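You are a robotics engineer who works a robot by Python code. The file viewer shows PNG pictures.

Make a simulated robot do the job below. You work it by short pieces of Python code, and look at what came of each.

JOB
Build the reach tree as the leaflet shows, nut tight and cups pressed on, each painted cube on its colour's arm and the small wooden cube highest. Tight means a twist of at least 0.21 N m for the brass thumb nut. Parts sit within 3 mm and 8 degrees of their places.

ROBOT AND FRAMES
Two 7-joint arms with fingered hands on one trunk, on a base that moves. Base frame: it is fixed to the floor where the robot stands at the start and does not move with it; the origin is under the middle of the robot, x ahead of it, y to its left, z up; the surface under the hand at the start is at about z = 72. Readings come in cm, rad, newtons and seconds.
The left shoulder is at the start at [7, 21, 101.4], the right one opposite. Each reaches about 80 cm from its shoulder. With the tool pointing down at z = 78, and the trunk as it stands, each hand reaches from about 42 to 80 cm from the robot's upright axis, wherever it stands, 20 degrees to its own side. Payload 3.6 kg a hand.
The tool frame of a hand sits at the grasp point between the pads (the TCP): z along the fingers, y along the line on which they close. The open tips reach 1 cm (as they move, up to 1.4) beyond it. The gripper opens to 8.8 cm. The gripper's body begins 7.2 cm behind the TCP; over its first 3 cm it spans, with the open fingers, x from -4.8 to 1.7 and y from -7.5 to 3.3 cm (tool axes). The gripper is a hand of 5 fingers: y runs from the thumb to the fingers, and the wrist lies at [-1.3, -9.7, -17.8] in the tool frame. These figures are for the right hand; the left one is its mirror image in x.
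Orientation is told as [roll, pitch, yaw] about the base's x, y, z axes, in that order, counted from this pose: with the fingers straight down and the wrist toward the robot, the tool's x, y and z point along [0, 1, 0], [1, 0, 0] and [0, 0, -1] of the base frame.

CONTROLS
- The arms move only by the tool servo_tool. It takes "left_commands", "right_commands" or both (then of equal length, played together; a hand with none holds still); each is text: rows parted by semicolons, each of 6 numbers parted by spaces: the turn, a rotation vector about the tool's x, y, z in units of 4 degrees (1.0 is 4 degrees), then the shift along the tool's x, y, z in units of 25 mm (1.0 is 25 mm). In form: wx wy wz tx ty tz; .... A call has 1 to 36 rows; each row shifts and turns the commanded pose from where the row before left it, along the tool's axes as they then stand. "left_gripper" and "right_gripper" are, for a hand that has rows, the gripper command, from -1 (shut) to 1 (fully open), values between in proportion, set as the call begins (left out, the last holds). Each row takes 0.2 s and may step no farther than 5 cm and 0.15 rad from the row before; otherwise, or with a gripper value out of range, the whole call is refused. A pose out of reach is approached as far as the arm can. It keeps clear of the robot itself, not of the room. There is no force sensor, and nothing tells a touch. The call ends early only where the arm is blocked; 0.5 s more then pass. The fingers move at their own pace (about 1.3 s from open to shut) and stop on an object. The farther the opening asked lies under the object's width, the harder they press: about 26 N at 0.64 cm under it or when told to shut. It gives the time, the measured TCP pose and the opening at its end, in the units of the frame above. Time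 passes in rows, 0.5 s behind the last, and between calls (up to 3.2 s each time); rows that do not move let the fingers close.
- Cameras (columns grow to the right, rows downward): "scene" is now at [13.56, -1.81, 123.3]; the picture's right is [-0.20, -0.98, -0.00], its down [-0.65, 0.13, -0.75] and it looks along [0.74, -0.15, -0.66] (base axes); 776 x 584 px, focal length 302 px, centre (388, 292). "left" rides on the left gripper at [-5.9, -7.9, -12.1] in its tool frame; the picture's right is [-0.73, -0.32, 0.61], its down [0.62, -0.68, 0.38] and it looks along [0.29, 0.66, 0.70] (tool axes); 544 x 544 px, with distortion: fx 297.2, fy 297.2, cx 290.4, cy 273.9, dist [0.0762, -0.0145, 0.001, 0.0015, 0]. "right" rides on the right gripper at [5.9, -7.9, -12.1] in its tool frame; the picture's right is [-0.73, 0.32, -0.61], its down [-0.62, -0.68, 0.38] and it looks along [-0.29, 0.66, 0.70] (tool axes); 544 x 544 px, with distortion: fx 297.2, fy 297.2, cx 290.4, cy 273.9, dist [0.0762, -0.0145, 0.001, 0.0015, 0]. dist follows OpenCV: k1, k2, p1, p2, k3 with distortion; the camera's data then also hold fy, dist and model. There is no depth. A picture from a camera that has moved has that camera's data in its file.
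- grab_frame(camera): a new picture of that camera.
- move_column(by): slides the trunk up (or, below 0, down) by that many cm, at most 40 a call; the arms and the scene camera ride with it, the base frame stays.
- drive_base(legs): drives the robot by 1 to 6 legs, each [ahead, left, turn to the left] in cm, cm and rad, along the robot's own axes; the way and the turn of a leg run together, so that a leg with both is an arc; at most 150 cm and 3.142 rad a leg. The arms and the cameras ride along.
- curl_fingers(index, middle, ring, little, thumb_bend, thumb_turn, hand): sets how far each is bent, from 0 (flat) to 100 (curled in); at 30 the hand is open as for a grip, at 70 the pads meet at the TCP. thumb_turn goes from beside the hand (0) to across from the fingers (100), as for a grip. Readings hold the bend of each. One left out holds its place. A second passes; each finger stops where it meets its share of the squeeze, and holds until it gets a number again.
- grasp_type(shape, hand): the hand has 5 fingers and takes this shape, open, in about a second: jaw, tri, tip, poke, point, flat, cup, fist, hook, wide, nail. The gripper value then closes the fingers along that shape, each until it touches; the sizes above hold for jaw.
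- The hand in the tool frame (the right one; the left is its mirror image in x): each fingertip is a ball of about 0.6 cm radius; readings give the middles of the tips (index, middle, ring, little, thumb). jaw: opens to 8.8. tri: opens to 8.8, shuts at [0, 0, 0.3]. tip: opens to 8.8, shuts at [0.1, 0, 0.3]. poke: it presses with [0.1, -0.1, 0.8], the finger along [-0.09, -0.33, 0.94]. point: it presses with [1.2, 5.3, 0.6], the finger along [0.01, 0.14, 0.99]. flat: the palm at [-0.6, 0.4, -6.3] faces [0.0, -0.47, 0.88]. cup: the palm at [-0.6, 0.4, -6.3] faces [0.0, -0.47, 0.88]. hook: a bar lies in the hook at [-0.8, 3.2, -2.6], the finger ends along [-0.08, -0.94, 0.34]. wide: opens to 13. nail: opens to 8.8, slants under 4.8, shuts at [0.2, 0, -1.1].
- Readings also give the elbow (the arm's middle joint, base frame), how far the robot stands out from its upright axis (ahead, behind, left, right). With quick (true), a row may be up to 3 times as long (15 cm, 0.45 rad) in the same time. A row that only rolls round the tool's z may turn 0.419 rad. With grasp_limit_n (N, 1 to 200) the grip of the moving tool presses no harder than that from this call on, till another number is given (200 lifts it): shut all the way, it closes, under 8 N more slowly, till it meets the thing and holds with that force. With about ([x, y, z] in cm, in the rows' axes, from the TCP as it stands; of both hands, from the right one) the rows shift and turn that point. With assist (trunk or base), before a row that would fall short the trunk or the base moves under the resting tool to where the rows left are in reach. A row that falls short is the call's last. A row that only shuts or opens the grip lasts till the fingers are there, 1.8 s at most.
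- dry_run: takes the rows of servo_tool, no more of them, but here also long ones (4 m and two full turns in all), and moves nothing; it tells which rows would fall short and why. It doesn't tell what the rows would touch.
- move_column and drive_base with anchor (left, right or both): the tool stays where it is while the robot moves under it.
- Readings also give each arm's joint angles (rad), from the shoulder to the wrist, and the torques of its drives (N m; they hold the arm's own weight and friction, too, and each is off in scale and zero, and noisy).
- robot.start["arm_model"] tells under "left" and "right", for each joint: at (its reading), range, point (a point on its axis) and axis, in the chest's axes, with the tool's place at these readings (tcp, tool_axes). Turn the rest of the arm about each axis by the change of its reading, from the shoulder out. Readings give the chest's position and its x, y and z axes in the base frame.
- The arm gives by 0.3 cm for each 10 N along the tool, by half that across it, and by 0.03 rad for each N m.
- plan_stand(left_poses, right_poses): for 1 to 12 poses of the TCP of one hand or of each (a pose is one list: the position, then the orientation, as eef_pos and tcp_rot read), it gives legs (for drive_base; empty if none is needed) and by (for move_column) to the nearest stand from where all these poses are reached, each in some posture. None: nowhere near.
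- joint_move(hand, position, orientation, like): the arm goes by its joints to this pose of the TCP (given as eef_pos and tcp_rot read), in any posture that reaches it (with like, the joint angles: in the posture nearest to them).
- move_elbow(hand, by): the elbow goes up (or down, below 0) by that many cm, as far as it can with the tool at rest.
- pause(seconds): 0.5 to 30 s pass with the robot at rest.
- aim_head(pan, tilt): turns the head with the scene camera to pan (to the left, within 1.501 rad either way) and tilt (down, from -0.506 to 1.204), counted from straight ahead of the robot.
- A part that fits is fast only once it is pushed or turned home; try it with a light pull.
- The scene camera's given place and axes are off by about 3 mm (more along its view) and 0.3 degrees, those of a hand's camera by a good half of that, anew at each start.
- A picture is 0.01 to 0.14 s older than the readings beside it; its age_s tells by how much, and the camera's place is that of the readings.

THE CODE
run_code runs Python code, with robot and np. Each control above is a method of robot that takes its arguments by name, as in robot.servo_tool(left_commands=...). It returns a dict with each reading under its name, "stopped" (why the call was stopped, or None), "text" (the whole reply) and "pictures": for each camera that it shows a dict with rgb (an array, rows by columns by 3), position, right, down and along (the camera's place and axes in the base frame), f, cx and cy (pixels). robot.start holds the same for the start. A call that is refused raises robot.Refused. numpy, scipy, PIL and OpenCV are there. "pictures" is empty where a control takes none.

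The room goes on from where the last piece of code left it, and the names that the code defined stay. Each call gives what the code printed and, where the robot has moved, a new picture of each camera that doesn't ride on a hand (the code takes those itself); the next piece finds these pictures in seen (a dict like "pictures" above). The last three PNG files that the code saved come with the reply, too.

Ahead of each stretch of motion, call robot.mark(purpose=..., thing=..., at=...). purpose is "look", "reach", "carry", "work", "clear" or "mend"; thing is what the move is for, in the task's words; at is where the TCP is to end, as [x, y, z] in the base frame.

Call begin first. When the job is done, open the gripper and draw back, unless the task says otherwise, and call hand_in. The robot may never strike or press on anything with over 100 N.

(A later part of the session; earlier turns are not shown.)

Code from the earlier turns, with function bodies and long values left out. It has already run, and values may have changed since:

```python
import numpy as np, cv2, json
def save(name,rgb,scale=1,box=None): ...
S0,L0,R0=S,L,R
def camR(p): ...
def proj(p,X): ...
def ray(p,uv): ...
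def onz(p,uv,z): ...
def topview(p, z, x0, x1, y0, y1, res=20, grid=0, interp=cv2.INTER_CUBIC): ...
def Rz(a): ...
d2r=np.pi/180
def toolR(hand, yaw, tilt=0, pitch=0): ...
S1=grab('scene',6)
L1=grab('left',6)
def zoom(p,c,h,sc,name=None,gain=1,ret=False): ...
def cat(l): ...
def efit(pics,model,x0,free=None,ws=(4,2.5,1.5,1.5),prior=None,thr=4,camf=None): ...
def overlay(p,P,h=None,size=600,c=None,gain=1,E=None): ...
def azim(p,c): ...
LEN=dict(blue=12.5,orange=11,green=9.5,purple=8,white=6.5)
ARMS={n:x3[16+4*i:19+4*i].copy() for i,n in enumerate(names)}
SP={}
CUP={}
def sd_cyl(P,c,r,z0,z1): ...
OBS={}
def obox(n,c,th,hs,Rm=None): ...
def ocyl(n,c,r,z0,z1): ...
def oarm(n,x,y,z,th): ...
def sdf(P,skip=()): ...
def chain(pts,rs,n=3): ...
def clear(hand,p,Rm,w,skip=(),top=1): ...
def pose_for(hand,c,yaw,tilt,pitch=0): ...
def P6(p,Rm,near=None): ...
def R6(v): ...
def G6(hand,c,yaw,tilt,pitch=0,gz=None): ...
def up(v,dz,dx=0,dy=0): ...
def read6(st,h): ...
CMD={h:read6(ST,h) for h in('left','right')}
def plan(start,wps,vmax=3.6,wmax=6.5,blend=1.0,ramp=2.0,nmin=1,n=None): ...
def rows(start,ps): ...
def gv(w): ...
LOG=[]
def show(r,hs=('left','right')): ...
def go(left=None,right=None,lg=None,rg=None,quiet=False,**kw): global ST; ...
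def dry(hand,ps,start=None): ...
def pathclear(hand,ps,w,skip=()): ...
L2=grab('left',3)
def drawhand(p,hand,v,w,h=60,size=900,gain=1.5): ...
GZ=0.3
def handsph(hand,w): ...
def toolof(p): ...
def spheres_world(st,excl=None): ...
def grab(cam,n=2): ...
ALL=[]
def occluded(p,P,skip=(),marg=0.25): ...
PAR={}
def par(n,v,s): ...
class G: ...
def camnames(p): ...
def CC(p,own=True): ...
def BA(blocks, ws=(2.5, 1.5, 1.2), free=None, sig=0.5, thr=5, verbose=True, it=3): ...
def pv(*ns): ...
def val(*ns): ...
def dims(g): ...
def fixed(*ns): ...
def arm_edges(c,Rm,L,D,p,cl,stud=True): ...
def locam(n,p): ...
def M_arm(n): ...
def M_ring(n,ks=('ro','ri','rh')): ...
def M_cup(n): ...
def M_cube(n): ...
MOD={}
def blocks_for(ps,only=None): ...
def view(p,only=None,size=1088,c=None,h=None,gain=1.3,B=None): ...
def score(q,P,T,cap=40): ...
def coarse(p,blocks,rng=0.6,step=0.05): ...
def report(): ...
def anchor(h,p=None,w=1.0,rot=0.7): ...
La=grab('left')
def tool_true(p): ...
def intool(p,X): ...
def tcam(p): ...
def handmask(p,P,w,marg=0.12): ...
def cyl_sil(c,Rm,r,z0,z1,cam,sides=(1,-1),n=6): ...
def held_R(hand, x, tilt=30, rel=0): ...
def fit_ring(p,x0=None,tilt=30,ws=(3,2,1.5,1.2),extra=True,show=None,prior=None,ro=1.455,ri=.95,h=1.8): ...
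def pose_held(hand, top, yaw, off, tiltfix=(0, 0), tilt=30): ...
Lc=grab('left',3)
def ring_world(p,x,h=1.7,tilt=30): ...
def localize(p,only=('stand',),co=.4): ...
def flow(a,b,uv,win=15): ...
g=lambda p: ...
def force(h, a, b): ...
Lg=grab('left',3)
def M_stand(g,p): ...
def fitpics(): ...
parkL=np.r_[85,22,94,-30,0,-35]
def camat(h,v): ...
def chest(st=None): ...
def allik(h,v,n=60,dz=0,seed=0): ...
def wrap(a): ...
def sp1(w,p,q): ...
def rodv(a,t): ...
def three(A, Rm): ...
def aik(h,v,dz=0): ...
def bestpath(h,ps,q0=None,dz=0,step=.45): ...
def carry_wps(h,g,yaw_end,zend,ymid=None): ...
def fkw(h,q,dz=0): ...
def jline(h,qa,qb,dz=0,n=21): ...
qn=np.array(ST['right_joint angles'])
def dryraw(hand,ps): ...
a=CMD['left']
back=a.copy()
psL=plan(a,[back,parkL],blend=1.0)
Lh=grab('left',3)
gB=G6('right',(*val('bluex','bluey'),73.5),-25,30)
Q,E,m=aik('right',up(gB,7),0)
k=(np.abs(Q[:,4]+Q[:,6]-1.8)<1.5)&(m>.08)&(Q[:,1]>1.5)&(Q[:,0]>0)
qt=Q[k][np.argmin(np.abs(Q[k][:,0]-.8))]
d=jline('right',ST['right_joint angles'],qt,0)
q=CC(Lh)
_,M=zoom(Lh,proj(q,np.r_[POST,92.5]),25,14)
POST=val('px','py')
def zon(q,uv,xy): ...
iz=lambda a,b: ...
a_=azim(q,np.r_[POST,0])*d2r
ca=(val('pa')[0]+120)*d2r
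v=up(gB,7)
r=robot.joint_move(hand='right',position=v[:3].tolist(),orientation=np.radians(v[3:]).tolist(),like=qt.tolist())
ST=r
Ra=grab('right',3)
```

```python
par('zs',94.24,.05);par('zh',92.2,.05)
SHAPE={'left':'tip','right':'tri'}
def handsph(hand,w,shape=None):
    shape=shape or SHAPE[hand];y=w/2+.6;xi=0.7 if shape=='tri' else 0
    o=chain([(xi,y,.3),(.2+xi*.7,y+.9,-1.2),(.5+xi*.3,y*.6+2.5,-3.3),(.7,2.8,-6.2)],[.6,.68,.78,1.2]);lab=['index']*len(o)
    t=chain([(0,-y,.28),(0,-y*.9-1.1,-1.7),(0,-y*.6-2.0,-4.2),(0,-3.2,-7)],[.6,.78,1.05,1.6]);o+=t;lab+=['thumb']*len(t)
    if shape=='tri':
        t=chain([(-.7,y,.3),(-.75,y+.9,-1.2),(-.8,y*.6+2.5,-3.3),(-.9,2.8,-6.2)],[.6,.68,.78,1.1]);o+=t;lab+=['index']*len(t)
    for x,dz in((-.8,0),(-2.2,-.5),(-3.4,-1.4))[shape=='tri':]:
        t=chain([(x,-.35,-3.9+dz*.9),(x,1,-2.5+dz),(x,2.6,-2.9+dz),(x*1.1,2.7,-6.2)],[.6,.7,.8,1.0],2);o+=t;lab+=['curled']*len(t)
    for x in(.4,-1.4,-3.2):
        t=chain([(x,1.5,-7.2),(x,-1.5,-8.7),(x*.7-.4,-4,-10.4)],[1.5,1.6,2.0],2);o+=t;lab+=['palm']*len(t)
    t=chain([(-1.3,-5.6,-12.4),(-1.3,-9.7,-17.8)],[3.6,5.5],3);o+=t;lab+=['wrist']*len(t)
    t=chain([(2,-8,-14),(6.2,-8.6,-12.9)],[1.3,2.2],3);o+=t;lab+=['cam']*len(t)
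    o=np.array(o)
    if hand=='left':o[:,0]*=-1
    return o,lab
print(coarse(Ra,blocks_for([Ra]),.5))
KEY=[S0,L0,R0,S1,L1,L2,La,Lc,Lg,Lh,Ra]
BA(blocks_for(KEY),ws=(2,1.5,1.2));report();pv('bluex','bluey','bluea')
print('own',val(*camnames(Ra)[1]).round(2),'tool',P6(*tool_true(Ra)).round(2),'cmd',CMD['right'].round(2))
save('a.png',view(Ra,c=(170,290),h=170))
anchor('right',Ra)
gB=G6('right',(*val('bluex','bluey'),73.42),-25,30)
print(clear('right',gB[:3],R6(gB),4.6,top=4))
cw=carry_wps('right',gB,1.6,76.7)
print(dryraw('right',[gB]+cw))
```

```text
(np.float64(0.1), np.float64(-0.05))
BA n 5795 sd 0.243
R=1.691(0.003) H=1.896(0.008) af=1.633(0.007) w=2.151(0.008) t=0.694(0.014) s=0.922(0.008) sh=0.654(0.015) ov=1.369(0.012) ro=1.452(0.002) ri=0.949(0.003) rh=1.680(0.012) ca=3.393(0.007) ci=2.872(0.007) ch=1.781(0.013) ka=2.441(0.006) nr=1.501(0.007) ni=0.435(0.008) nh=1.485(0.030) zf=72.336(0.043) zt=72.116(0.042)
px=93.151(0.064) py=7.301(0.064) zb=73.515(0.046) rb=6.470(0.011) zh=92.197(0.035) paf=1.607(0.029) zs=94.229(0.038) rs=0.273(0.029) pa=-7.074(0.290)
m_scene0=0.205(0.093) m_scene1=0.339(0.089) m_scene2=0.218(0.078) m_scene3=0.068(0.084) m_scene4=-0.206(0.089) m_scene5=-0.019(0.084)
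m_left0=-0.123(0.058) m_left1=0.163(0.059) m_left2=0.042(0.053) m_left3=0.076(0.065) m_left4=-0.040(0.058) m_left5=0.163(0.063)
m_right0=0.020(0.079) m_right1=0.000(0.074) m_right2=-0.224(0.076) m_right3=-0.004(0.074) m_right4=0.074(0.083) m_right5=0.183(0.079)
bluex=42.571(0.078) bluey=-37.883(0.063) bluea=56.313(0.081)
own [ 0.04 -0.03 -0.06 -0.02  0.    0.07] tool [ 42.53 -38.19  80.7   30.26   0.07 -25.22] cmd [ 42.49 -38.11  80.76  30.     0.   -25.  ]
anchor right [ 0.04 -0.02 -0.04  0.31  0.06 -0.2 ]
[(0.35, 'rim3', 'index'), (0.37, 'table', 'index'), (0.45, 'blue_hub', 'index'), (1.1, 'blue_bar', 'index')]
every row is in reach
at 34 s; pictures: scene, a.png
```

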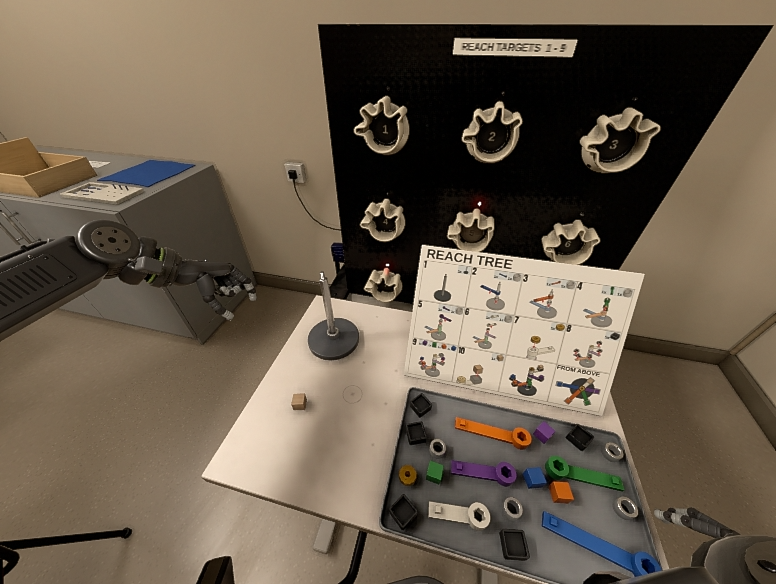

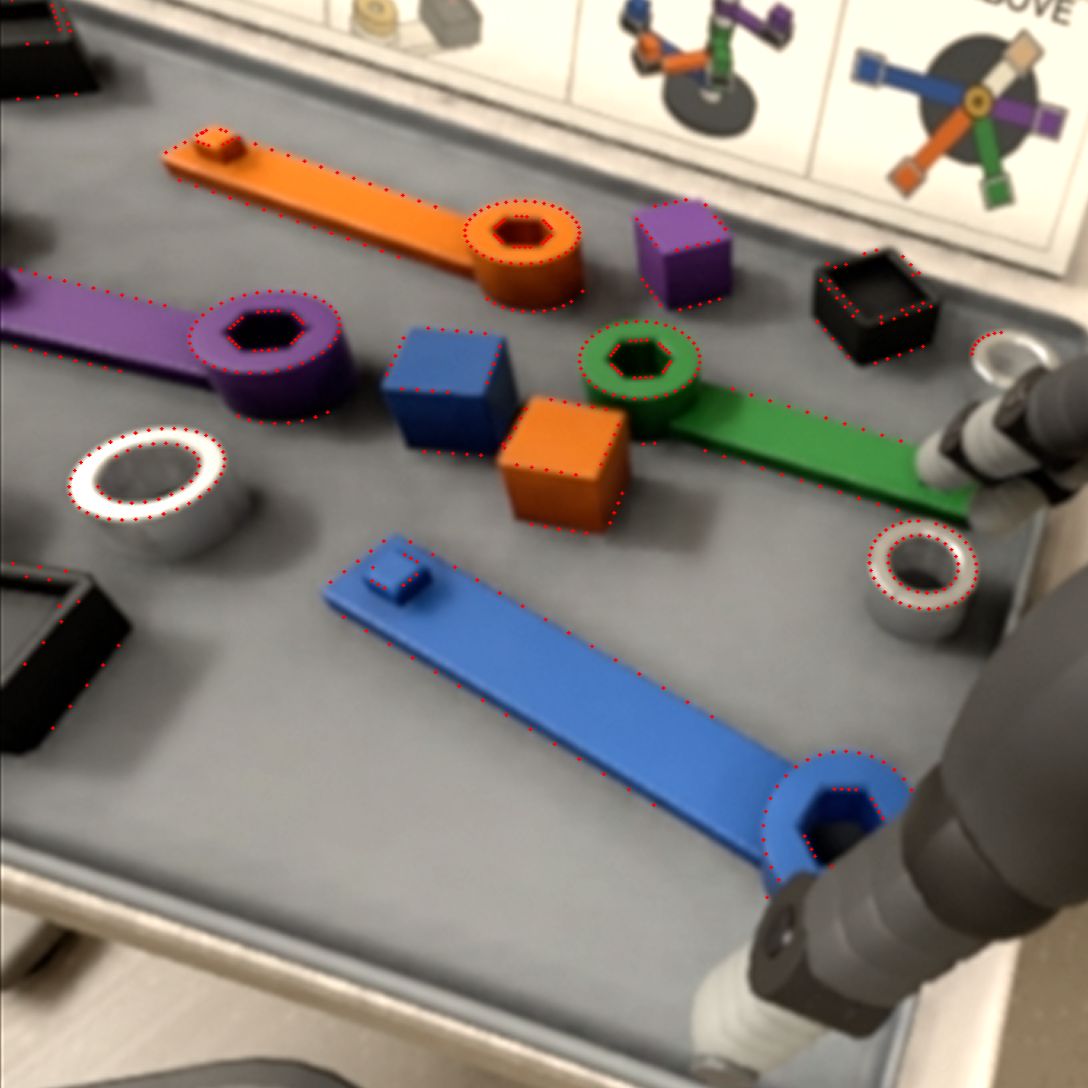

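```python
gB=G6('right',(*val('bluex','bluey'),73.47),-25,30)
r=go(right=plan(CMD['right'],[gB],vmax=1.6),rg=4.5);print(r['right_fingertips'])
Rb=grab('right',3);localize(Rb,only=None)
def pinch_off(p,c,yaw): t,Rt=tool_true(p);return (Rz(yaw*d2r).T@(np.asarray(c)-t-Rt@[0,0,GZ])).round(2)
print('hub top - pinch',pinch_off(Rb,np.r_[val('bluex','bluey'),val('zf','H').sum()],-25))
def tips(im,p,c,h):
    q=CC(p);t,Rt=tool_true(p);_,M=zoom(q,c,h,im.shape[0]/(2*h))
    for f in p['st'][p['cam']+'_fingertips']:
        if f[2]<-1.5:continue
        X=t+Rt@f;cv2.circle(im,tuple((M@np.r_[proj(q,X),1]).round().astype(int)),int(.6*297/((X-q['position'])@camR(q)[2])*M[0,0]),(0,255,255),1)
    return im
save('a.png',tips(view(Rb,c=(200,310),h=160),Rb,(200,310),160))
```

```text
TEXT ["right joints allow a turn about the tool's z of: [0.175, -5.061]"]
right at [ 42.6  -38.1   73.84  29.91  -0.23 -25.15] err [ 0.09 -0.08  0.11 -0.09 -0.23 -0.15] open 4.47 
   q [1.101, 2.19, -2.56, 2.142, 1.25, 0.513, 0.454] elbow [22.18, -46.01, 116.87]
stopped None t 35.4 chest [27.88, 1.47, 111.57]
[[0.74, 2.86, 0.24], [-0.64, 2.84, 0.26], [-2.12, -0.57, -4.58], [-3.06, -0.64, -5.24], [-0.07, -2.89, 0.16]]
loc n 503 sd 0.34 own [-0.   -0.01 -0.09  0.04 -0.02 -0.09] tool [ 42.54 -38.18  73.77  29.92  -0.21 -25.15] cmd [ 42.51 -38.02  73.73  30.     0.   -25.  ]
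hub top - pinch [-0.1   0.14  0.72]
at 35 s; pictures: scene, a.png
```

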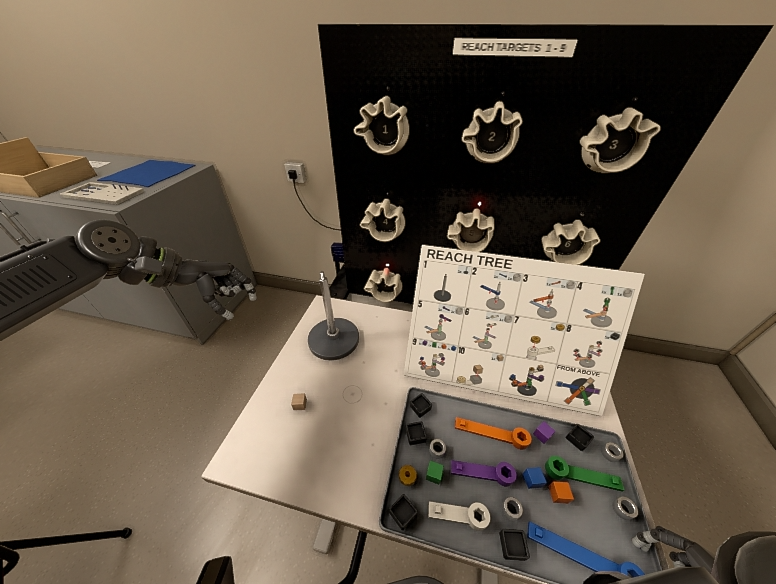

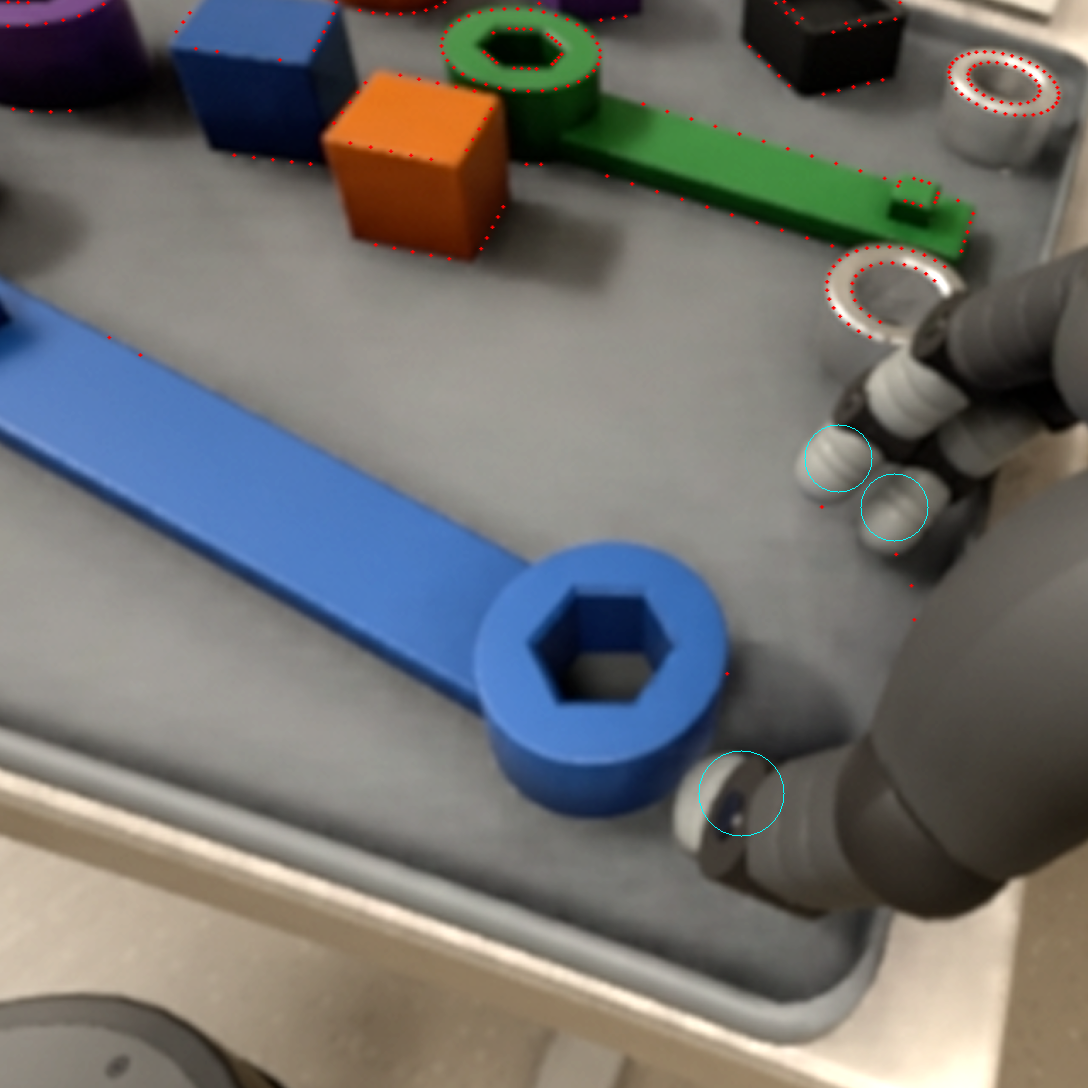

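```python
q=CC(Rb);_,M=zoom(q,(200,310),160,1088/320);iz=lambda a,b:((a-M[0,2])/M[0,0],(b-M[1,2])/M[1,1])
c=onz(q,iz(601,650),74.23);e1=onz(q,iz(10,283),73.0);e2=onz(q,iz(520,562),73.0);th=np.degrees(np.arctan2(*(e1-e2)[1::-1]));print(c,th)
def renew(n,x,y,a=None):
    # the part has a new place: older pictures no longer count for it
    for p in ALL:
        for k in MOD[n][1]:
            if k in p['obs']:p['obs']=dict(p['obs']);p['obs']['old_'+k+str(len(ALL))]=p['obs'].pop(k)
    par(n+'x',x,1);par(n+'y',y,1)
    if a is not None:par(n+'a',a,5)
renew('blue',c[0],c[1],th);oarm('blue',c[0],c[1],72.3,th);Rb['obs']=dict(OBS)
Sb=grab('scene',3)
own=camnames(Rb)[1]+camnames(Sb)[1]
BA(blocks_for([Rb,Sb]),ws=(3,2,1.2),free=lambda k:k.startswith('blue') or k in own);pv('bluex','bluey','bluea')
oarm('blue',*val('bluex','bluey'),72.3,val('bluea')[0])
print('hub top - pinch',pinch_off(Rb,np.r_[val('bluex','bluey'),val('zf','H').sum()],-25))
save('a.png',np.hstack([view(Rb,c=(200,310),h=160,size=700),view(Sb,c=(520,490),h=150,size=700)]))
print(LOG[-1][1]['text'])
```

```text
[ 41.73461337 -34.99623816  74.23      ] 57.207390060495044
BA n 1838 sd 0.254
bluex=41.814(0.008) bluey=-35.047(0.010) bluea=57.550(0.049)
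hub top - pinch [-1.97  2.39  0.71]
clock: 35.4
left_eef_pos: [85.2, 22.08, 94.02]
left_tcp_rot: [-0.523, 0.0, -0.612]
left_opening: 4.25
left_shape: tip
left_bend: [51.0, 93.0, 95.0, 96.0, 51.0, 100.0]
left_fingertips: [[-0.08, 2.76, 0.35], [0.69, -0.29, -4.04], [2.06, -0.51, -4.75], [3.09, -0.73, -5.2], [-0.02, -2.8, 0.25]]
left_joint angles: [1.534, 0.813, -1.595, 1.288, 2.22, -0.991, -0.246]
left_joint torques: [14.63, 0.05, 5.68, -0.3, 0.42, 0.31, -0.03]
left_elbow: [54.92, 44.55, 110.4]
right_eef_pos: [42.6, -38.1, 73.84]
right_tcp_rot: [0.522, -0.004, -0.439]
right_opening: 4.47
right_shape: tri
right_bend: [50.0, 50.0, 95.0, 96.0, 50.0, 100.0]
right_fingertips: [[0.74, 2.86, 0.24], [-0.64, 2.84, 0.26], [-2.12, -0.57, -4.58], [-3.06, -0.64, -5.24], [-0.07, -2.89, 0.16]]
right_joint angles: [1.101, 2.19, -2.56, 2.142, 1.25, 0.513, 0.454]
right_joint torques: [-4.22, 3.74, 0.45, 0.7, 0.04, 0.14, -0.11]
right_elbow: [22.18, -46.01, 116.87]
right joints allow a turn about the tool's z of: [0.175, -5.061]
trunk travel left (down, up): [-64.9, 29.1]
robot x, y, heading: [28.09, 1.39, 0.064]
stands out: [65.4, 26.7, 47.6, 53.9]
chest position: [27.88, 1.47, 111.57]
chest axes: [[0.9977, 0.0671, -0.0013], [-0.0671, 0.9977, 0.0004], [0.0013, -0.0003, 1.0]]
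head pan, tilt: [-0.201, 0.719]
at 35 s; pictures: a.png
```

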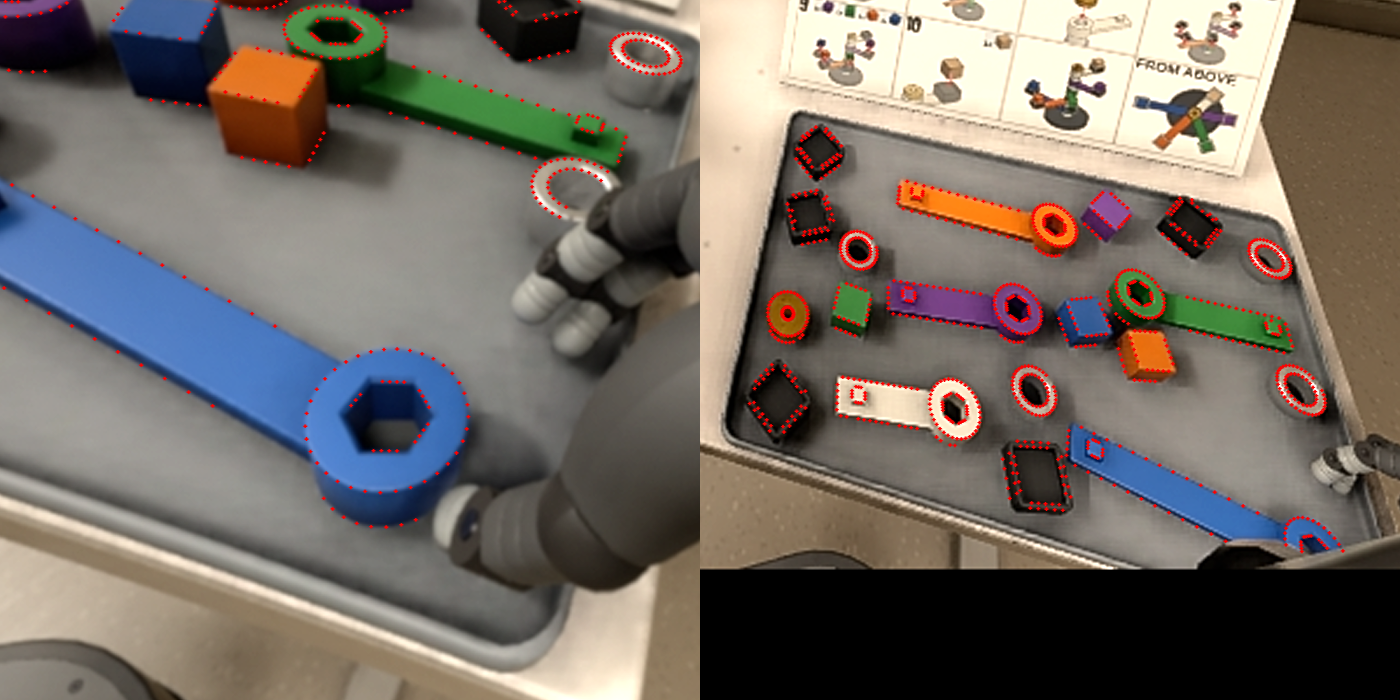

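```python
qn=np.array(ST['right_joint angles'])
for yaw in(-35,-25,-15,-5):
    v=G6('right',(*val('bluex','bluey'),73.47),yaw,30);Q,E,m=aik('right',v,0);k=(np.abs(Q[:,4]+Q[:,6]-1.8)<1.5)&(Q[:,1]>1.5)
    print(yaw,clear('right',v[:3],R6(v),4.5,top=3));print(np.c_[Q[k],E[k]][-7:].round(2))
anchor('right',Rb)
gB=G6('right',(*val('bluex','bluey'),73.47),-25,30)
u=Rz(-25*d2r);wp=CMD['right'].copy();wp[:3]+=u@np.array([-1.9,0.1,0])
ps=plan(CMD['right'],[wp,gB],vmax=.5,blend=1)
print(len(ps),pathclear('right',ps,4.5,skip=('table',)),dryraw('right',ps))
```

```text
-35 [(-0.09, 'rim1', 'thumb'), (0.42, 'table', 'index'), (0.55, 'blue_hub', 'thumb')]
[[  0.36   1.76  -2.23   2.26   1.79   1.15   0.2   35.17 -49.64 114.3 ]
 [  0.57   1.8   -2.41   2.26   1.77   1.09   0.19  33.44 -49.5  114.78]
 [  0.72   1.85  -2.52   2.26   1.75   1.02   0.17  31.7  -49.26 115.18]
 [ -0.76   1.73  -1.22   2.26   1.86   1.34   0.25  40.21 -49.47 112.43]
 [ -0.36   1.72  -1.59   2.26   1.83   1.27   0.23  38.56 -49.63 113.13]
 [  0.05   1.73  -1.96   2.26   1.81   1.21   0.22  36.88 -49.68 113.75]]
-25 [(-0.12, 'rim1', 'thumb'), (0.42, 'table', 'index'), (0.55, 'blue_hub', 'thumb')]
[[  0.53   1.84  -2.33   2.21   1.61   0.96   0.22  33.18 -49.33 115.93]
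 [  0.68   1.89  -2.43   2.21   1.58   0.9    0.22  31.46 -49.08 116.24]
 [  0.79   1.93  -2.5    2.21   1.55   0.83   0.22  29.73 -48.73 116.46]
 [ -1.08   1.81  -0.95   2.21   1.76   1.34   0.27  43.12 -48.93 112.44]
 [ -0.84   1.78  -1.16   2.21   1.74   1.28   0.26  41.55 -49.23 113.21]
 [ -0.54   1.76  -1.42   2.21   1.71   1.21   0.25  39.94 -49.43 113.9 ]
 [ -0.21   1.76  -1.7    2.21   1.69   1.15   0.24  38.28 -49.55 114.53]]
-15 [(-0.11, 'rim1', 'thumb'), (0.42, 'table', 'index'), (0.55, 'blue_hub', 'thumb')]
[[  0.86   2.    -2.47   2.16   1.3    0.67   0.35  28.06 -48.21 117.12]
 [  0.94   2.05  -2.51   2.16   1.24   0.61   0.38  26.4  -47.72 117.06]
 [  1.02   2.1   -2.54   2.16   1.18   0.55   0.42  24.76 -47.15 116.92]
 [ -1.11   1.86  -0.93   2.16   1.65   1.29   0.28  44.61 -48.51 113.  ]
 [ -0.92   1.83  -1.08   2.16   1.62   1.23   0.27  43.09 -48.87 113.76]
 [ -0.69   1.8   -1.26   2.16   1.59   1.17   0.27  41.52 -49.14 114.46]
 [ -0.43   1.79  -1.48   2.16   1.56   1.1    0.27  39.9  -49.32 115.08]]
-5 [(-0.05, 'rim1', 'thumb'), (0.42, 'table', 'index'), (0.55, 'blue_hub', 'thumb')]
[[  1.36   2.38  -2.52   2.11  -0.14   0.36   1.51  16.49 -42.71 113.71]
 [  1.41   2.43  -2.52   2.11  -0.33   0.37   1.68  15.31 -41.75 112.9 ]
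 [  1.45   2.48  -2.51   2.11  -0.5    0.4    1.83  14.23 -40.75 112.03]
 [  1.49   2.52  -2.5    2.11  -0.65   0.43   1.96  13.24 -39.72 111.09]
 [ -0.99   1.88  -1.     2.11   1.51   1.19   0.28  44.76 -48.39 114.16]
 [ -0.82   1.85  -1.14   2.11   1.48   1.13   0.29  43.23 -48.74 114.85]
 [ -0.61   1.83  -1.3    2.11   1.44   1.07   0.29  41.66 -49.   115.46]]
anchor right [ 0.04 -0.14  0.07 -0.08 -0.19 -0.15]
11 (-0.12, 'rim1', 'thumb', 9) every row is in reach
at 35 s; pictures: scene
```

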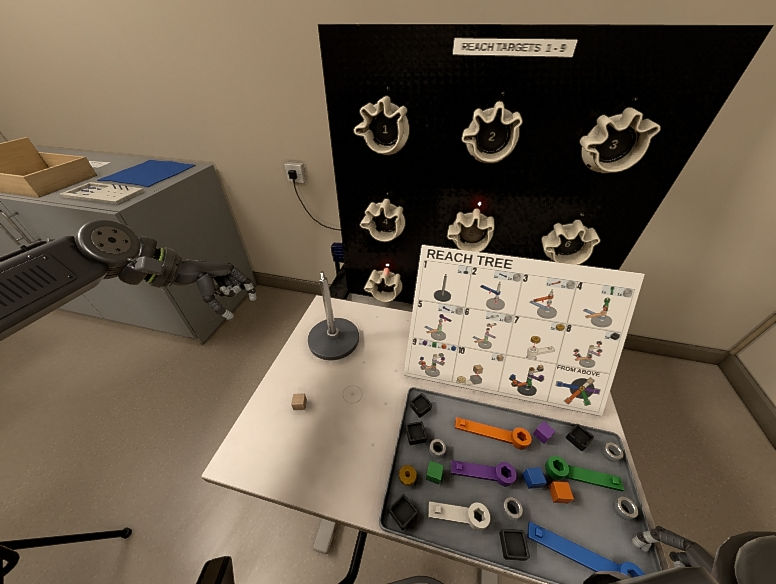

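```python
u=Rz(-22.2*d2r)
for nm,pts in(('outer',[(0,760),(400,912),(700,1018)]),('inner top',[(0,728),(400,872),(700,976)])):
    print(nm,[(u.T@(onz(q,iz(*a),73.0)-np.r_[val('bluex','bluey'),73])).round(2)[:2] for a in pts])
print('model rim centre',(u.T@(OBS['rim1'][1]-np.r_[val('bluex','bluey'),73])).round(2))
save('a.png',topview(q,73.0,36,48,-42,-28,70,1))
```

```text
outer [array([-3.4 ,  6.42]), array([-3.53,  1.  ]), array([-3.48, -2.91])]
inner top [array([-3.07,  6.73]), array([-3.14,  1.26]), array([-3.07, -2.74])]
model rim centre [-3.25 16.16 -0.5 ]
at 35 s; pictures: a.png
```

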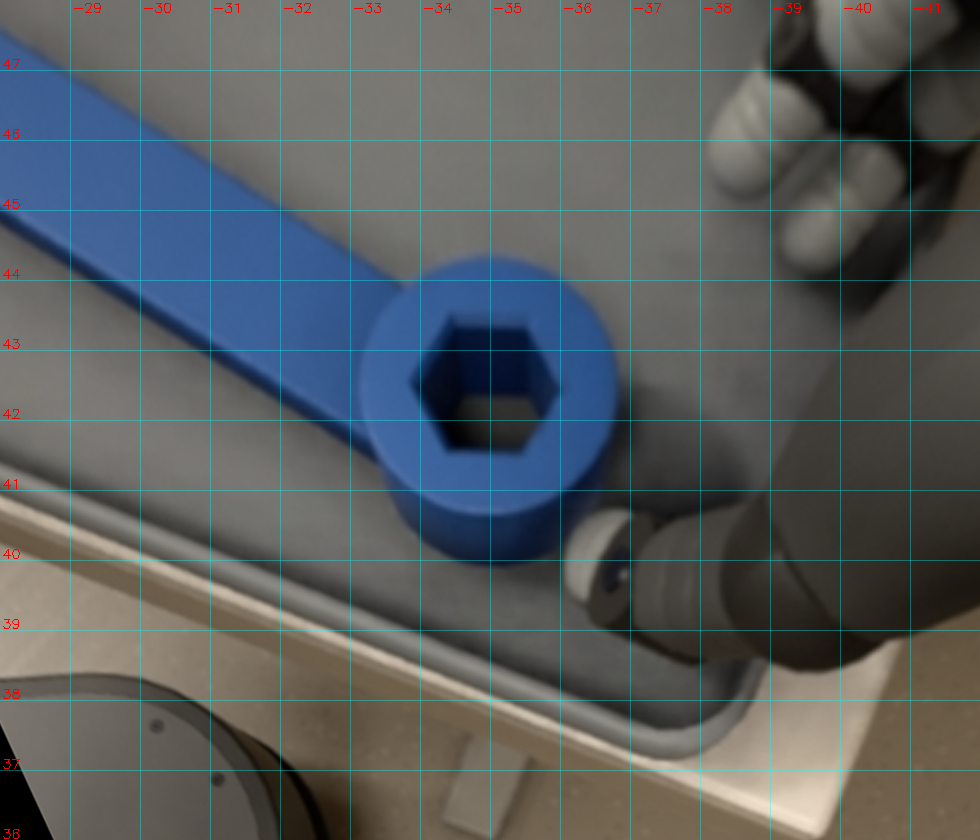

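```python
gB=G6('right',(*val('bluex','bluey'),73.53),-25,30)
robot.mark(purpose='mend',thing='blue arm',at=gB[:3].round(1).tolist())
u=Rz(-25*d2r);wp=gB.copy();wp[:3]+=u@np.array([0.05,-1.7,0.05])
ps=plan(CMD['right'],[wp,gB],vmax=.5,blend=1);print(len(ps),pathclear('right',ps,4.1,skip=('table',)),dryraw('right',ps))
r=go(right=ps,rg=4.1)
Rc=grab('right',3);localize(Rc,only=None)
print('hub top - pinch',pinch_off(Rc,np.r_[val('bluex','bluey'),val('zf','H').sum()],-25))
save('a.png',tips(view(Rc,c=(200,310),h=160),Rc,(200,310),160))
```

```text
10 (0.04, 'rim1', 'thumb', 8) every row is in reach
TEXT ["right joints allow a turn about the tool's z of: [1.047, -4.538]"]
right at [ 41.7  -35.24  73.73  29.91   0.   -24.64] err [-0.05 -0.06 -0.06 -0.09  0.    0.36] open 4.1 
   q [0.878, 1.99, -2.557, 2.211, 1.51, 0.775, 0.222] elbow [27.97, -48.31, 116.85]
stopped None t 37.9 chest [27.99, 1.3, 111.58]
loc n 605 sd 0.39 own [ 0.33 -0.22  0.18 -0.1   0.13  0.39] tool [ 42.06 -35.55  73.75  29.76  -0.18 -24.29] cmd [ 41.75 -35.18  73.79  30.     0.   -25.  ]
hub top - pinch [-0.44  0.21  0.75]
at 38 s; pictures: scene, a.png
```

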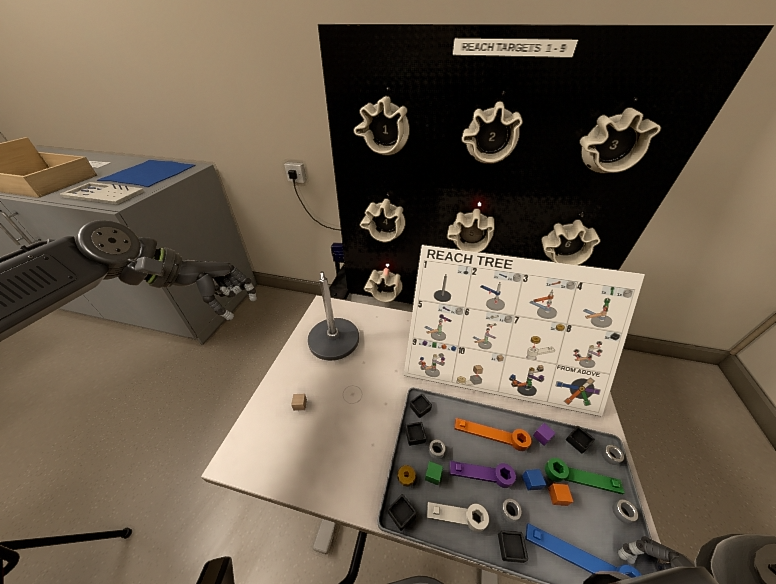

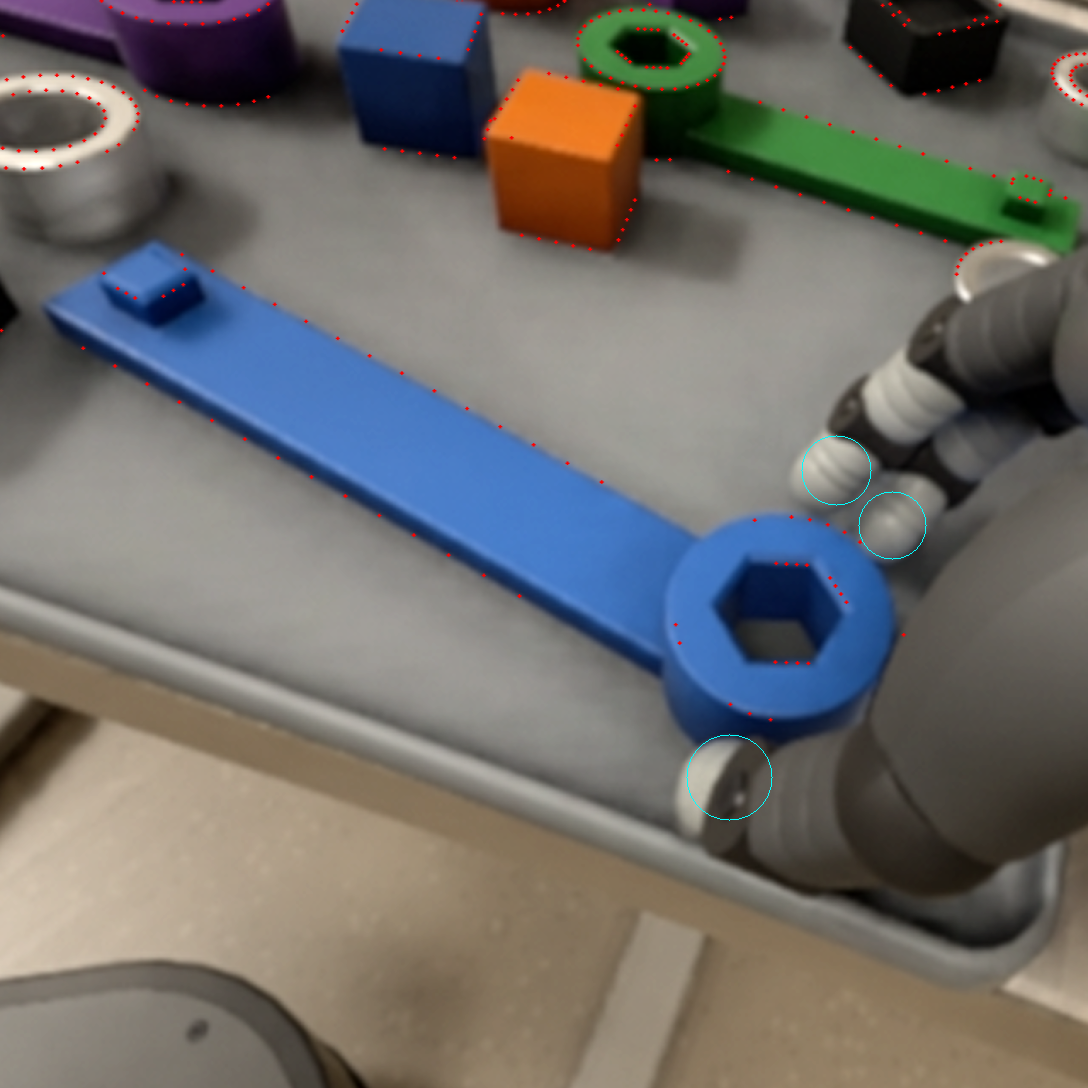

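```python
Sc2=grab('scene',3)
TRAYOBJ=[n for n in MOD if n not in('stand','k_wood')]
def refresh_obs():
    for n in TRAYOBJ+['k_wood']:
        if MOD[n][1][0] not in OBS or n in PLACED:continue
        x,y=val(n+'x',n+'y')
        if n in ARMS:oarm(n,x,y,72.3,val(n+'a')[0])
        elif n in SP:ocyl(n,(x,y),1.45,72.3,74.1)
        elif n in CUP:obox(n,(x,y,73.22),val(n+'a')[0],[1.7,1.7,.92])
        elif n=='nut':ocyl(n,(x,y),1.55,72.3,73.5)
        else:obox(n,(x,y,73.35 if n=='k_wood' else 73.55),val(n+'a')[0],[1.25]*3)
PLACED={'s1'}
def tray_moved(p):
    live=[n for n in TRAYOBJ if n not in PLACED and n!='blue'];q=CC(p,own=False)
    # camera's own offset from the stand and the wooden cube, which stayed
    l=[]
    for n in live:
        P,T=MOD[n][0](G(),p);ok=~occluded(q,P,MOD[n][1]);l.append((P[ok],T[ok]))
    P,T=cat(l);c0=np.array([57,-24,0.])
    m=lambda x,pp:((P-c0)@Rz(x[2]*d2r).T+c0+[x[0],x[1],0],T)
    return efit([q],m,[0,0,0],ws=(3,2,1.2))
xb_,i=tray_moved(Sb);xa_,i2=tray_moved(Sc2);print(xb_.round(3),xa_.round(3),i2);d=xa_-xb_
print(flow(Sb,Sc2,[(333,345),(298,402),(440,300),(580,390)],12))
def shift_tray(d):
    c0=np.array([57,-24.]);Rm=Rz(d[2]*d2r)
    for n in TRAYOBJ:
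        if n in PLACED:continue
        xy=Rm[:2,:2]@(val(n+'x',n+'y')-c0)+c0+d[:2];renew(n,*xy,val(n+'a')[0]+d[2] if n+'a' in PAR else None)
        for k in('x','y'):PAR[n+k][2]=.07
        if n+'a' in PAR:PAR[n+'a'][2]=.4
    for k in range(4):
        o=OBS[f'rim{k}'];c=o[1].copy();c[:2]=Rm[:2,:2]@(c[:2]-c0)+c0+d[:2];OBS[f'rim{k}']=('b',c,Rm@o[2],o[3])
    refresh_obs()
# keep the calibration as priors, since the old tray pictures no longer count
for k in PAR:
    if k.startswith('m_') or k in('R','H','af','w','t','s','sh','ov','ro','ri','rh','ca','ci','ch','ka','nr','ni','nh','zf','zt'):PAR[k][1]=PAR[k][0];PAR[k][2]=.05 if k.startswith('m_') or k[0]=='z' else .015
shift_tray(d)
def fit_arm(p,n,rel,x0=None,tilt=30,ws=(3,2,1.5,1.2),show=None,prior=None,hexhole=True):
    hand=p['cam'];q=tcam(p);Lv=toolR(hand,0,tilt).T;w=p['st'][hand+'_opening'];D=dims(G())
    cl=(Lv@Rz(rel*d2r)).T@(q['position']-np.array([0,0,GZ])+Lv[:,2]*1.2)
    def full(x):
        Rm=held_R(hand,x[3:6],tilt,rel);top=np.array([0,0,GZ])+Lv@x[:3];c=top-Rm[:,2]*D['H']
        P,T=arm_edges(c,Rm,LEN[n],D,q,cl)
        if not hexhole:P,T=np.r_[P[:36],P[60:]],np.r_[T[:36],T[60:]]
        return P,T
    x=np.array([0,0,.7,0,0,0.] if x0 is None else x0,float)
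    if x0 is None:
        k=~handmask(p,full(x)[0],w);s=np.arange(-.5,.51,.07);best=max(((score(q,*[u[k][:60] for u in full(x+[a,b,0,0,0,0])]),a,b) for a in s for b in s));x[:2]+=best[1:]
        s=np.arange(-6,6.1,.5);best=max(((score(q,*[u[k] for u in full(x+[0,0,0,0,0,a])]),a) for a in s));x[5]+=best[1]
    for ww in ws:
        k=~handmask(p,full(x)[0],w);m=lambda x,pp:tuple(u[k] for u in full(x))
        x,i=efit([q],m,x,ws=(ww,),prior=prior)
    if show:
        P=m(x,q)[0];uv=proj(q,P);P=P[(uv.min(1)>0)&(uv.max(1)<544)];save(show,overlay(q,P,size=1000,gain=1.2,E=efit.E[0]))
    return x,i
xr,i=fit_arm(Rc,'blue',82.5,show='a.png');print(xr.round(2),i)
```

```text
[ 0.017  0.006 -0.011] [-0.153  0.202 -0.636] {'n': 1054, 'sd': np.float64(0.25), 'se': array([0.003, 0.003, 0.012])}
[(0.01, 0.18), (0.01, 0.22), (0.02, 0.19), (0.01, 0.26)]
[-0.37  0.39  0.6   0.39 -0.45 -0.62] {'n': 94, 'sd': np.float64(0.11), 'se': array([0.006, 0.002, 0.011, 0.038, 0.084, 0.026])}
at 38 s; pictures: a.png
```

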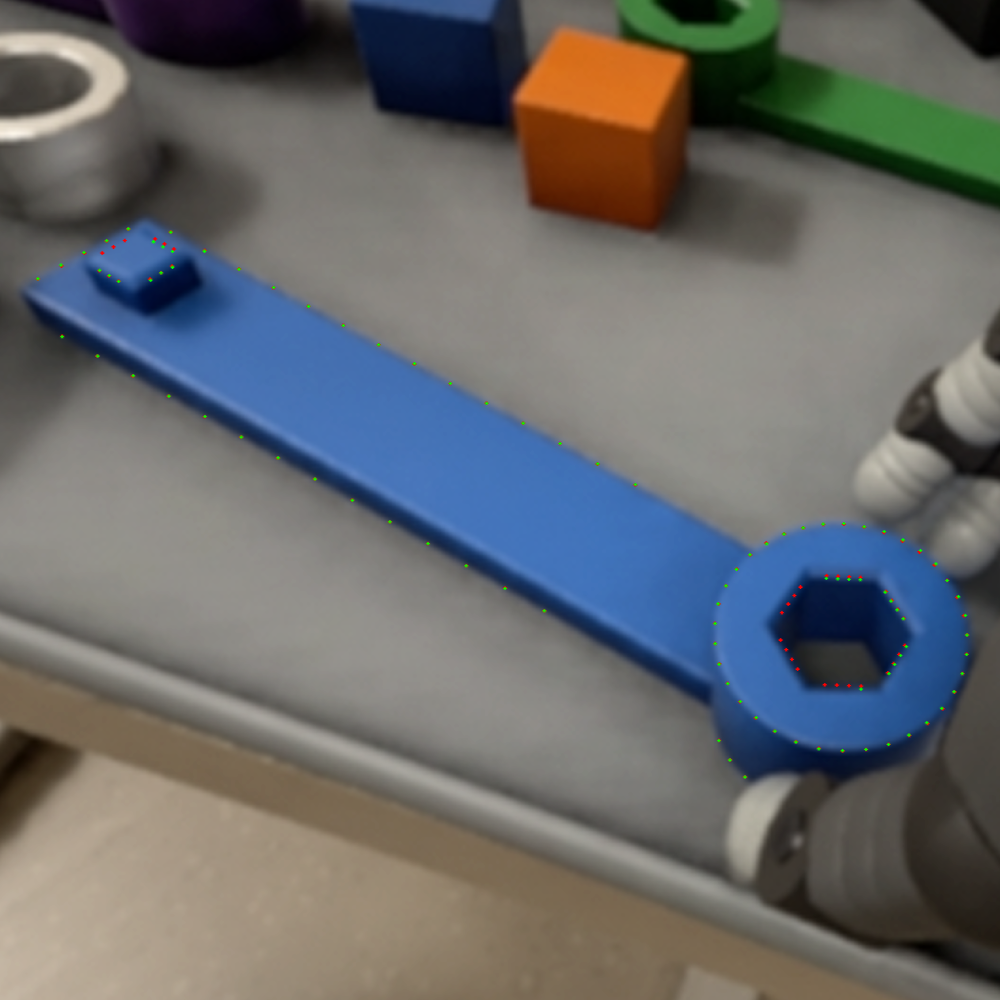

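```python
def handsph(hand,w,shape=None):
    shape=shape or SHAPE[hand];y=w/2+.6;xi=0.7 if shape=='tri' else 0
    o=chain([(xi,y+.03,.35),(.2+xi*.7,y+.9,-1.2),(.5+xi*.3,y*.6+2.5,-3.3),(.7,2.8,-6.2)],[.64,.7,.78,1.2]);lab=['index']*len(o)
    t=chain([(0,-y-.12,.35),(0,-y*.9-1.1,-1.5),(0,-y*.6-2.0,-4.2),(0,-3.2,-7)],[.73,.85,1.05,1.6]);o+=t;lab+=['thumb']*len(t)
    if shape=='tri':
        t=chain([(-.7,y+.03,.35),(-.75,y+.9,-1.2),(-.8,y*.6+2.5,-3.3),(-.9,2.8,-6.2)],[.64,.7,.78,1.1]);o+=t;lab+=['index']*len(t)
    for x,dz in((-.8,0),(-2.2,-.5),(-3.4,-1.4))[shape=='tri':]:
        t=chain([(x,-.35,-3.9+dz*.9),(x,1,-2.5+dz),(x,2.6,-2.9+dz),(x*1.1,2.7,-6.2)],[.6,.7,.8,1.0],2);o+=t;lab+=['curled']*len(t)
    for x in(.4,-1.4,-3.2):
        t=chain([(x,1.5,-7.2),(x,-1.5,-8.7),(x*.7-.4,-4,-10.4)],[1.5,1.6,2.0],2);o+=t;lab+=['palm']*len(t)
    t=chain([(-1.3,-5.6,-12.4),(-1.3,-9.7,-17.8)],[3.6,5.5],3);o+=t;lab+=['wrist']*len(t)
    t=chain([(2,-8,-14),(6.2,-8.6,-12.9)],[1.3,2.2],3);o+=t;lab+=['cam']*len(t)
    o=np.array(o)
    if hand=='left':o[:,0]*=-1
    return o,lab
robot.mark(purpose='reach',thing='blue arm',at=gB[:3].round(1).tolist())
a=CMD['right'].copy();a[:3]+=Rz(-25*d2r)@np.array([0.1,0.36,-0.05])
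r=go(right=plan(CMD['right'],[a],n=2),quiet=True)
r=go(right=[a],rg=0,grasp_limit_n=22);print(r['right_fingertips'],r['right_bend'])
Rd=grab('right',2);xr2,i=fit_arm(Rd,'blue',82.5,show='a.png');print(xr2.round(2),i)
```

```text
TEXT ["right joints allow a turn about the tool's z of: [0.873, -4.538]"]
TEXT ["right joints allow a turn about the tool's z of: [0.873, -4.538]"]
right at [ 41.95 -34.84  73.73  29.91  -0.23 -24.75] err [-0.04  0.06 -0.01 -0.09 -0.23  0.25] open 3.07 
   q [0.815, 1.948, -2.52, 2.224, 1.553, 0.822, 0.197] elbow [29.51, -48.79, 116.56]
stopped None t 39.8 chest [27.96, 1.39, 111.51]
[[0.65, 2.0, 0.28], [-0.82, 1.98, 0.28], [-2.09, -0.57, -4.72], [-3.04, -0.65, -5.15], [-0.02, -2.32, 0.23]] [58.0, 57.0, 95.0, 96.0, 54.0, 100.0]
[-0.28  0.    0.67  0.12 -1.42  0.54] {'n': 86, 'sd': np.float64(0.27), 'se': array([0.024, 0.006, 0.039, 0.168, 0.412, 0.101])}
at 40 s; pictures: scene, a.png
```

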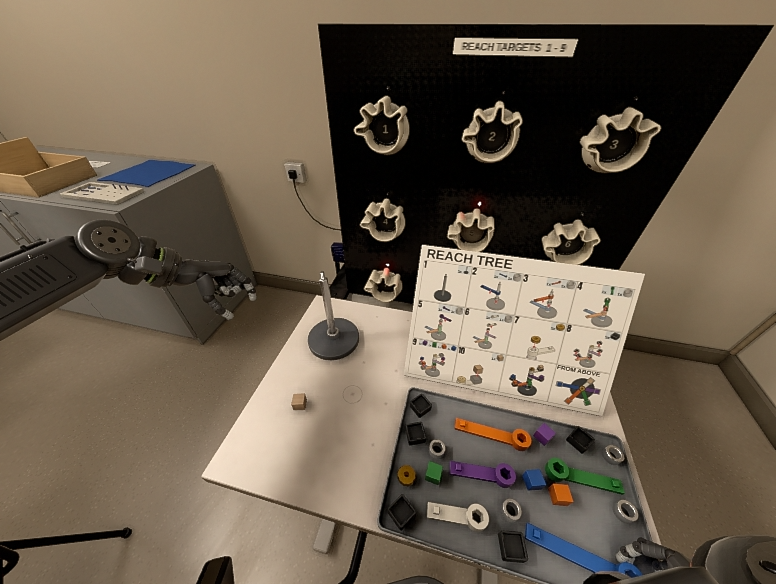

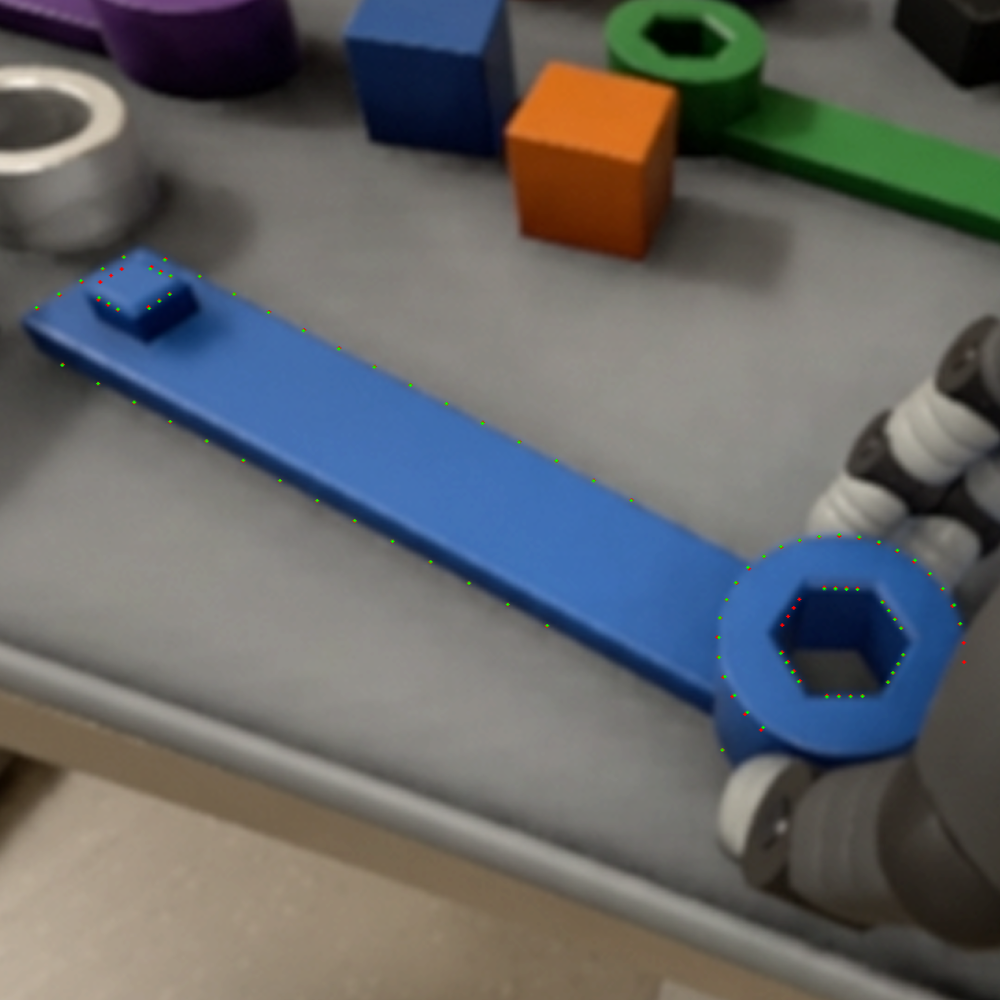

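```python
for k in('blue_hub','blue_bar','blue_stud'):OBS.pop(k)
PLACED.add('blue')
def held_frame(hand,x,rel,tilt=30):
    Rm=held_R(hand,x[3:6],tilt,rel);top=np.array([0,0,GZ])+toolR(hand,0,tilt).T@x[:3];return top,Rm
def arm_spheres(hand,n,x,rel):
    top,Rm=held_frame(hand,x,rel);o=[list(top+Rm@[a,b,-1.6])+[.55] for a in np.arange(2,LEN[n]+1.3,.9) for b in(-.7,.7)]
    o+=[list(top+Rm@[1.2*np.cos(t),1.2*np.sin(t),-1.45])+[.55] for t in np.arange(8)*np.pi/4];return np.array(o)
def pose_for_part(hand,x,rel,top_w,ang,tilt=30):
    top,Rm=held_frame(hand,x,rel,tilt);Rt=Rz(ang*d2r)@Rm.T;return P6(np.asarray(top_w,float)-Rt@top,Rt,ang-rel)
def fullclear(hand,ps,w,held=None,skip=(),other=None):
    oh='left' if hand=='right' else 'right';out=[]
    def osph(v):
        o,_=handsph(oh,ST[oh+'_opening']);return np.c_[v[:3]+o[:,:3]@R6(v).T,o[:,3]]
    for i,v in enumerate(ps):
        o,lab=handsph(hand,w)
        if held is not None:o=np.r_[o,held];lab=lab+['held']*len(held)
        P=v[:3]+o[:,:3]@R6(v).T;D=sdf(P,skip);O=osph(CMD[oh] if other is None else other[min(i,len(other)-1)])
        D['otherhand']=(np.linalg.norm(P[:,None]-O[None,:,:3],axis=2)-O[:,3]).min(1)
        for n,d in D.items():d=d-o[:,3];k=d.argmin();out.append((round(float(d[k]),2),n,lab[k],i))
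    best={}
    for o in sorted(out):best.setdefault(o[1],o)
    return list(best.values())[:5]
POST=val('px','py');TH=val('pa')[0]+90
top=pose_for_part('right',xr2*[1,1,1,0,0,1],82.5,np.r_[POST,94.9+1.94],TH);print(top.round(2))
a=CMD['right'];hs=arm_spheres('right','blue',xr2,82.5)
for ym in(15,5,25):
    w=[up(a,6),np.r_[61,-26,83,30,0,ym],np.r_[79,-8,94,30,0,ym/2],up(top,2.5,-2,-2.5),top]
    ps=plan(a,w,vmax=3.2,wmax=5,blend=.9,ramp=3);print(ym,len(ps),fullclear('right',ps[4:],3.1,hs));print(dry('right',ps+[up(top,-z) for z in(5,10,15,19.6)]))
```

```text
[93.43  7.15 96.43 30.    0.   -0.12]
15 29 [(1.08, 'stub', 'held', 24), (2.21, 'otherhand', 'held', 21), (2.68, 'post', 'held', 24), (4.57, 's3', 'held', 0), (4.58, 'c4', 'held', 0)]
every row is in reach
5 28 [(1.08, 'stub', 'held', 23), (2.28, 'otherhand', 'held', 20), (2.68, 'post', 'held', 23), (4.63, 'k_orange', 'held', 1), (4.64, 's3', 'held', 0)]
right hand would fall short: row 18, 19, 20, 21, 22, 23, 24, 25, 26, 27, 31, 32 (row 18: joint 2, 5 at its end (1 is at the shoulder); short by 0.8 cm and 0.0 rad; another posture of the arm reaches the last pose; with assist the robot looks for a place from which the rows are in reach)
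25 31 [(1.08, 'stub', 'held', 26), (2.15, 'otherhand', 'held', 23), (2.68, 'post', 'held', 26), (4.39, 'c4', 'held', 0), (4.46, 's3', 'held', 0)]
right hand would fall short: row 27, 28, 29, 30, 31, 32, 33, 34, 35 (row 27: joint 1, 2 at its end (1 is at the shoulder); short by 1.5 cm and 0.017 rad; another posture of the arm reaches the last pose; with assist the robot looks for a place from which the rows are in reach)
at 40 s; pictures: scene
```

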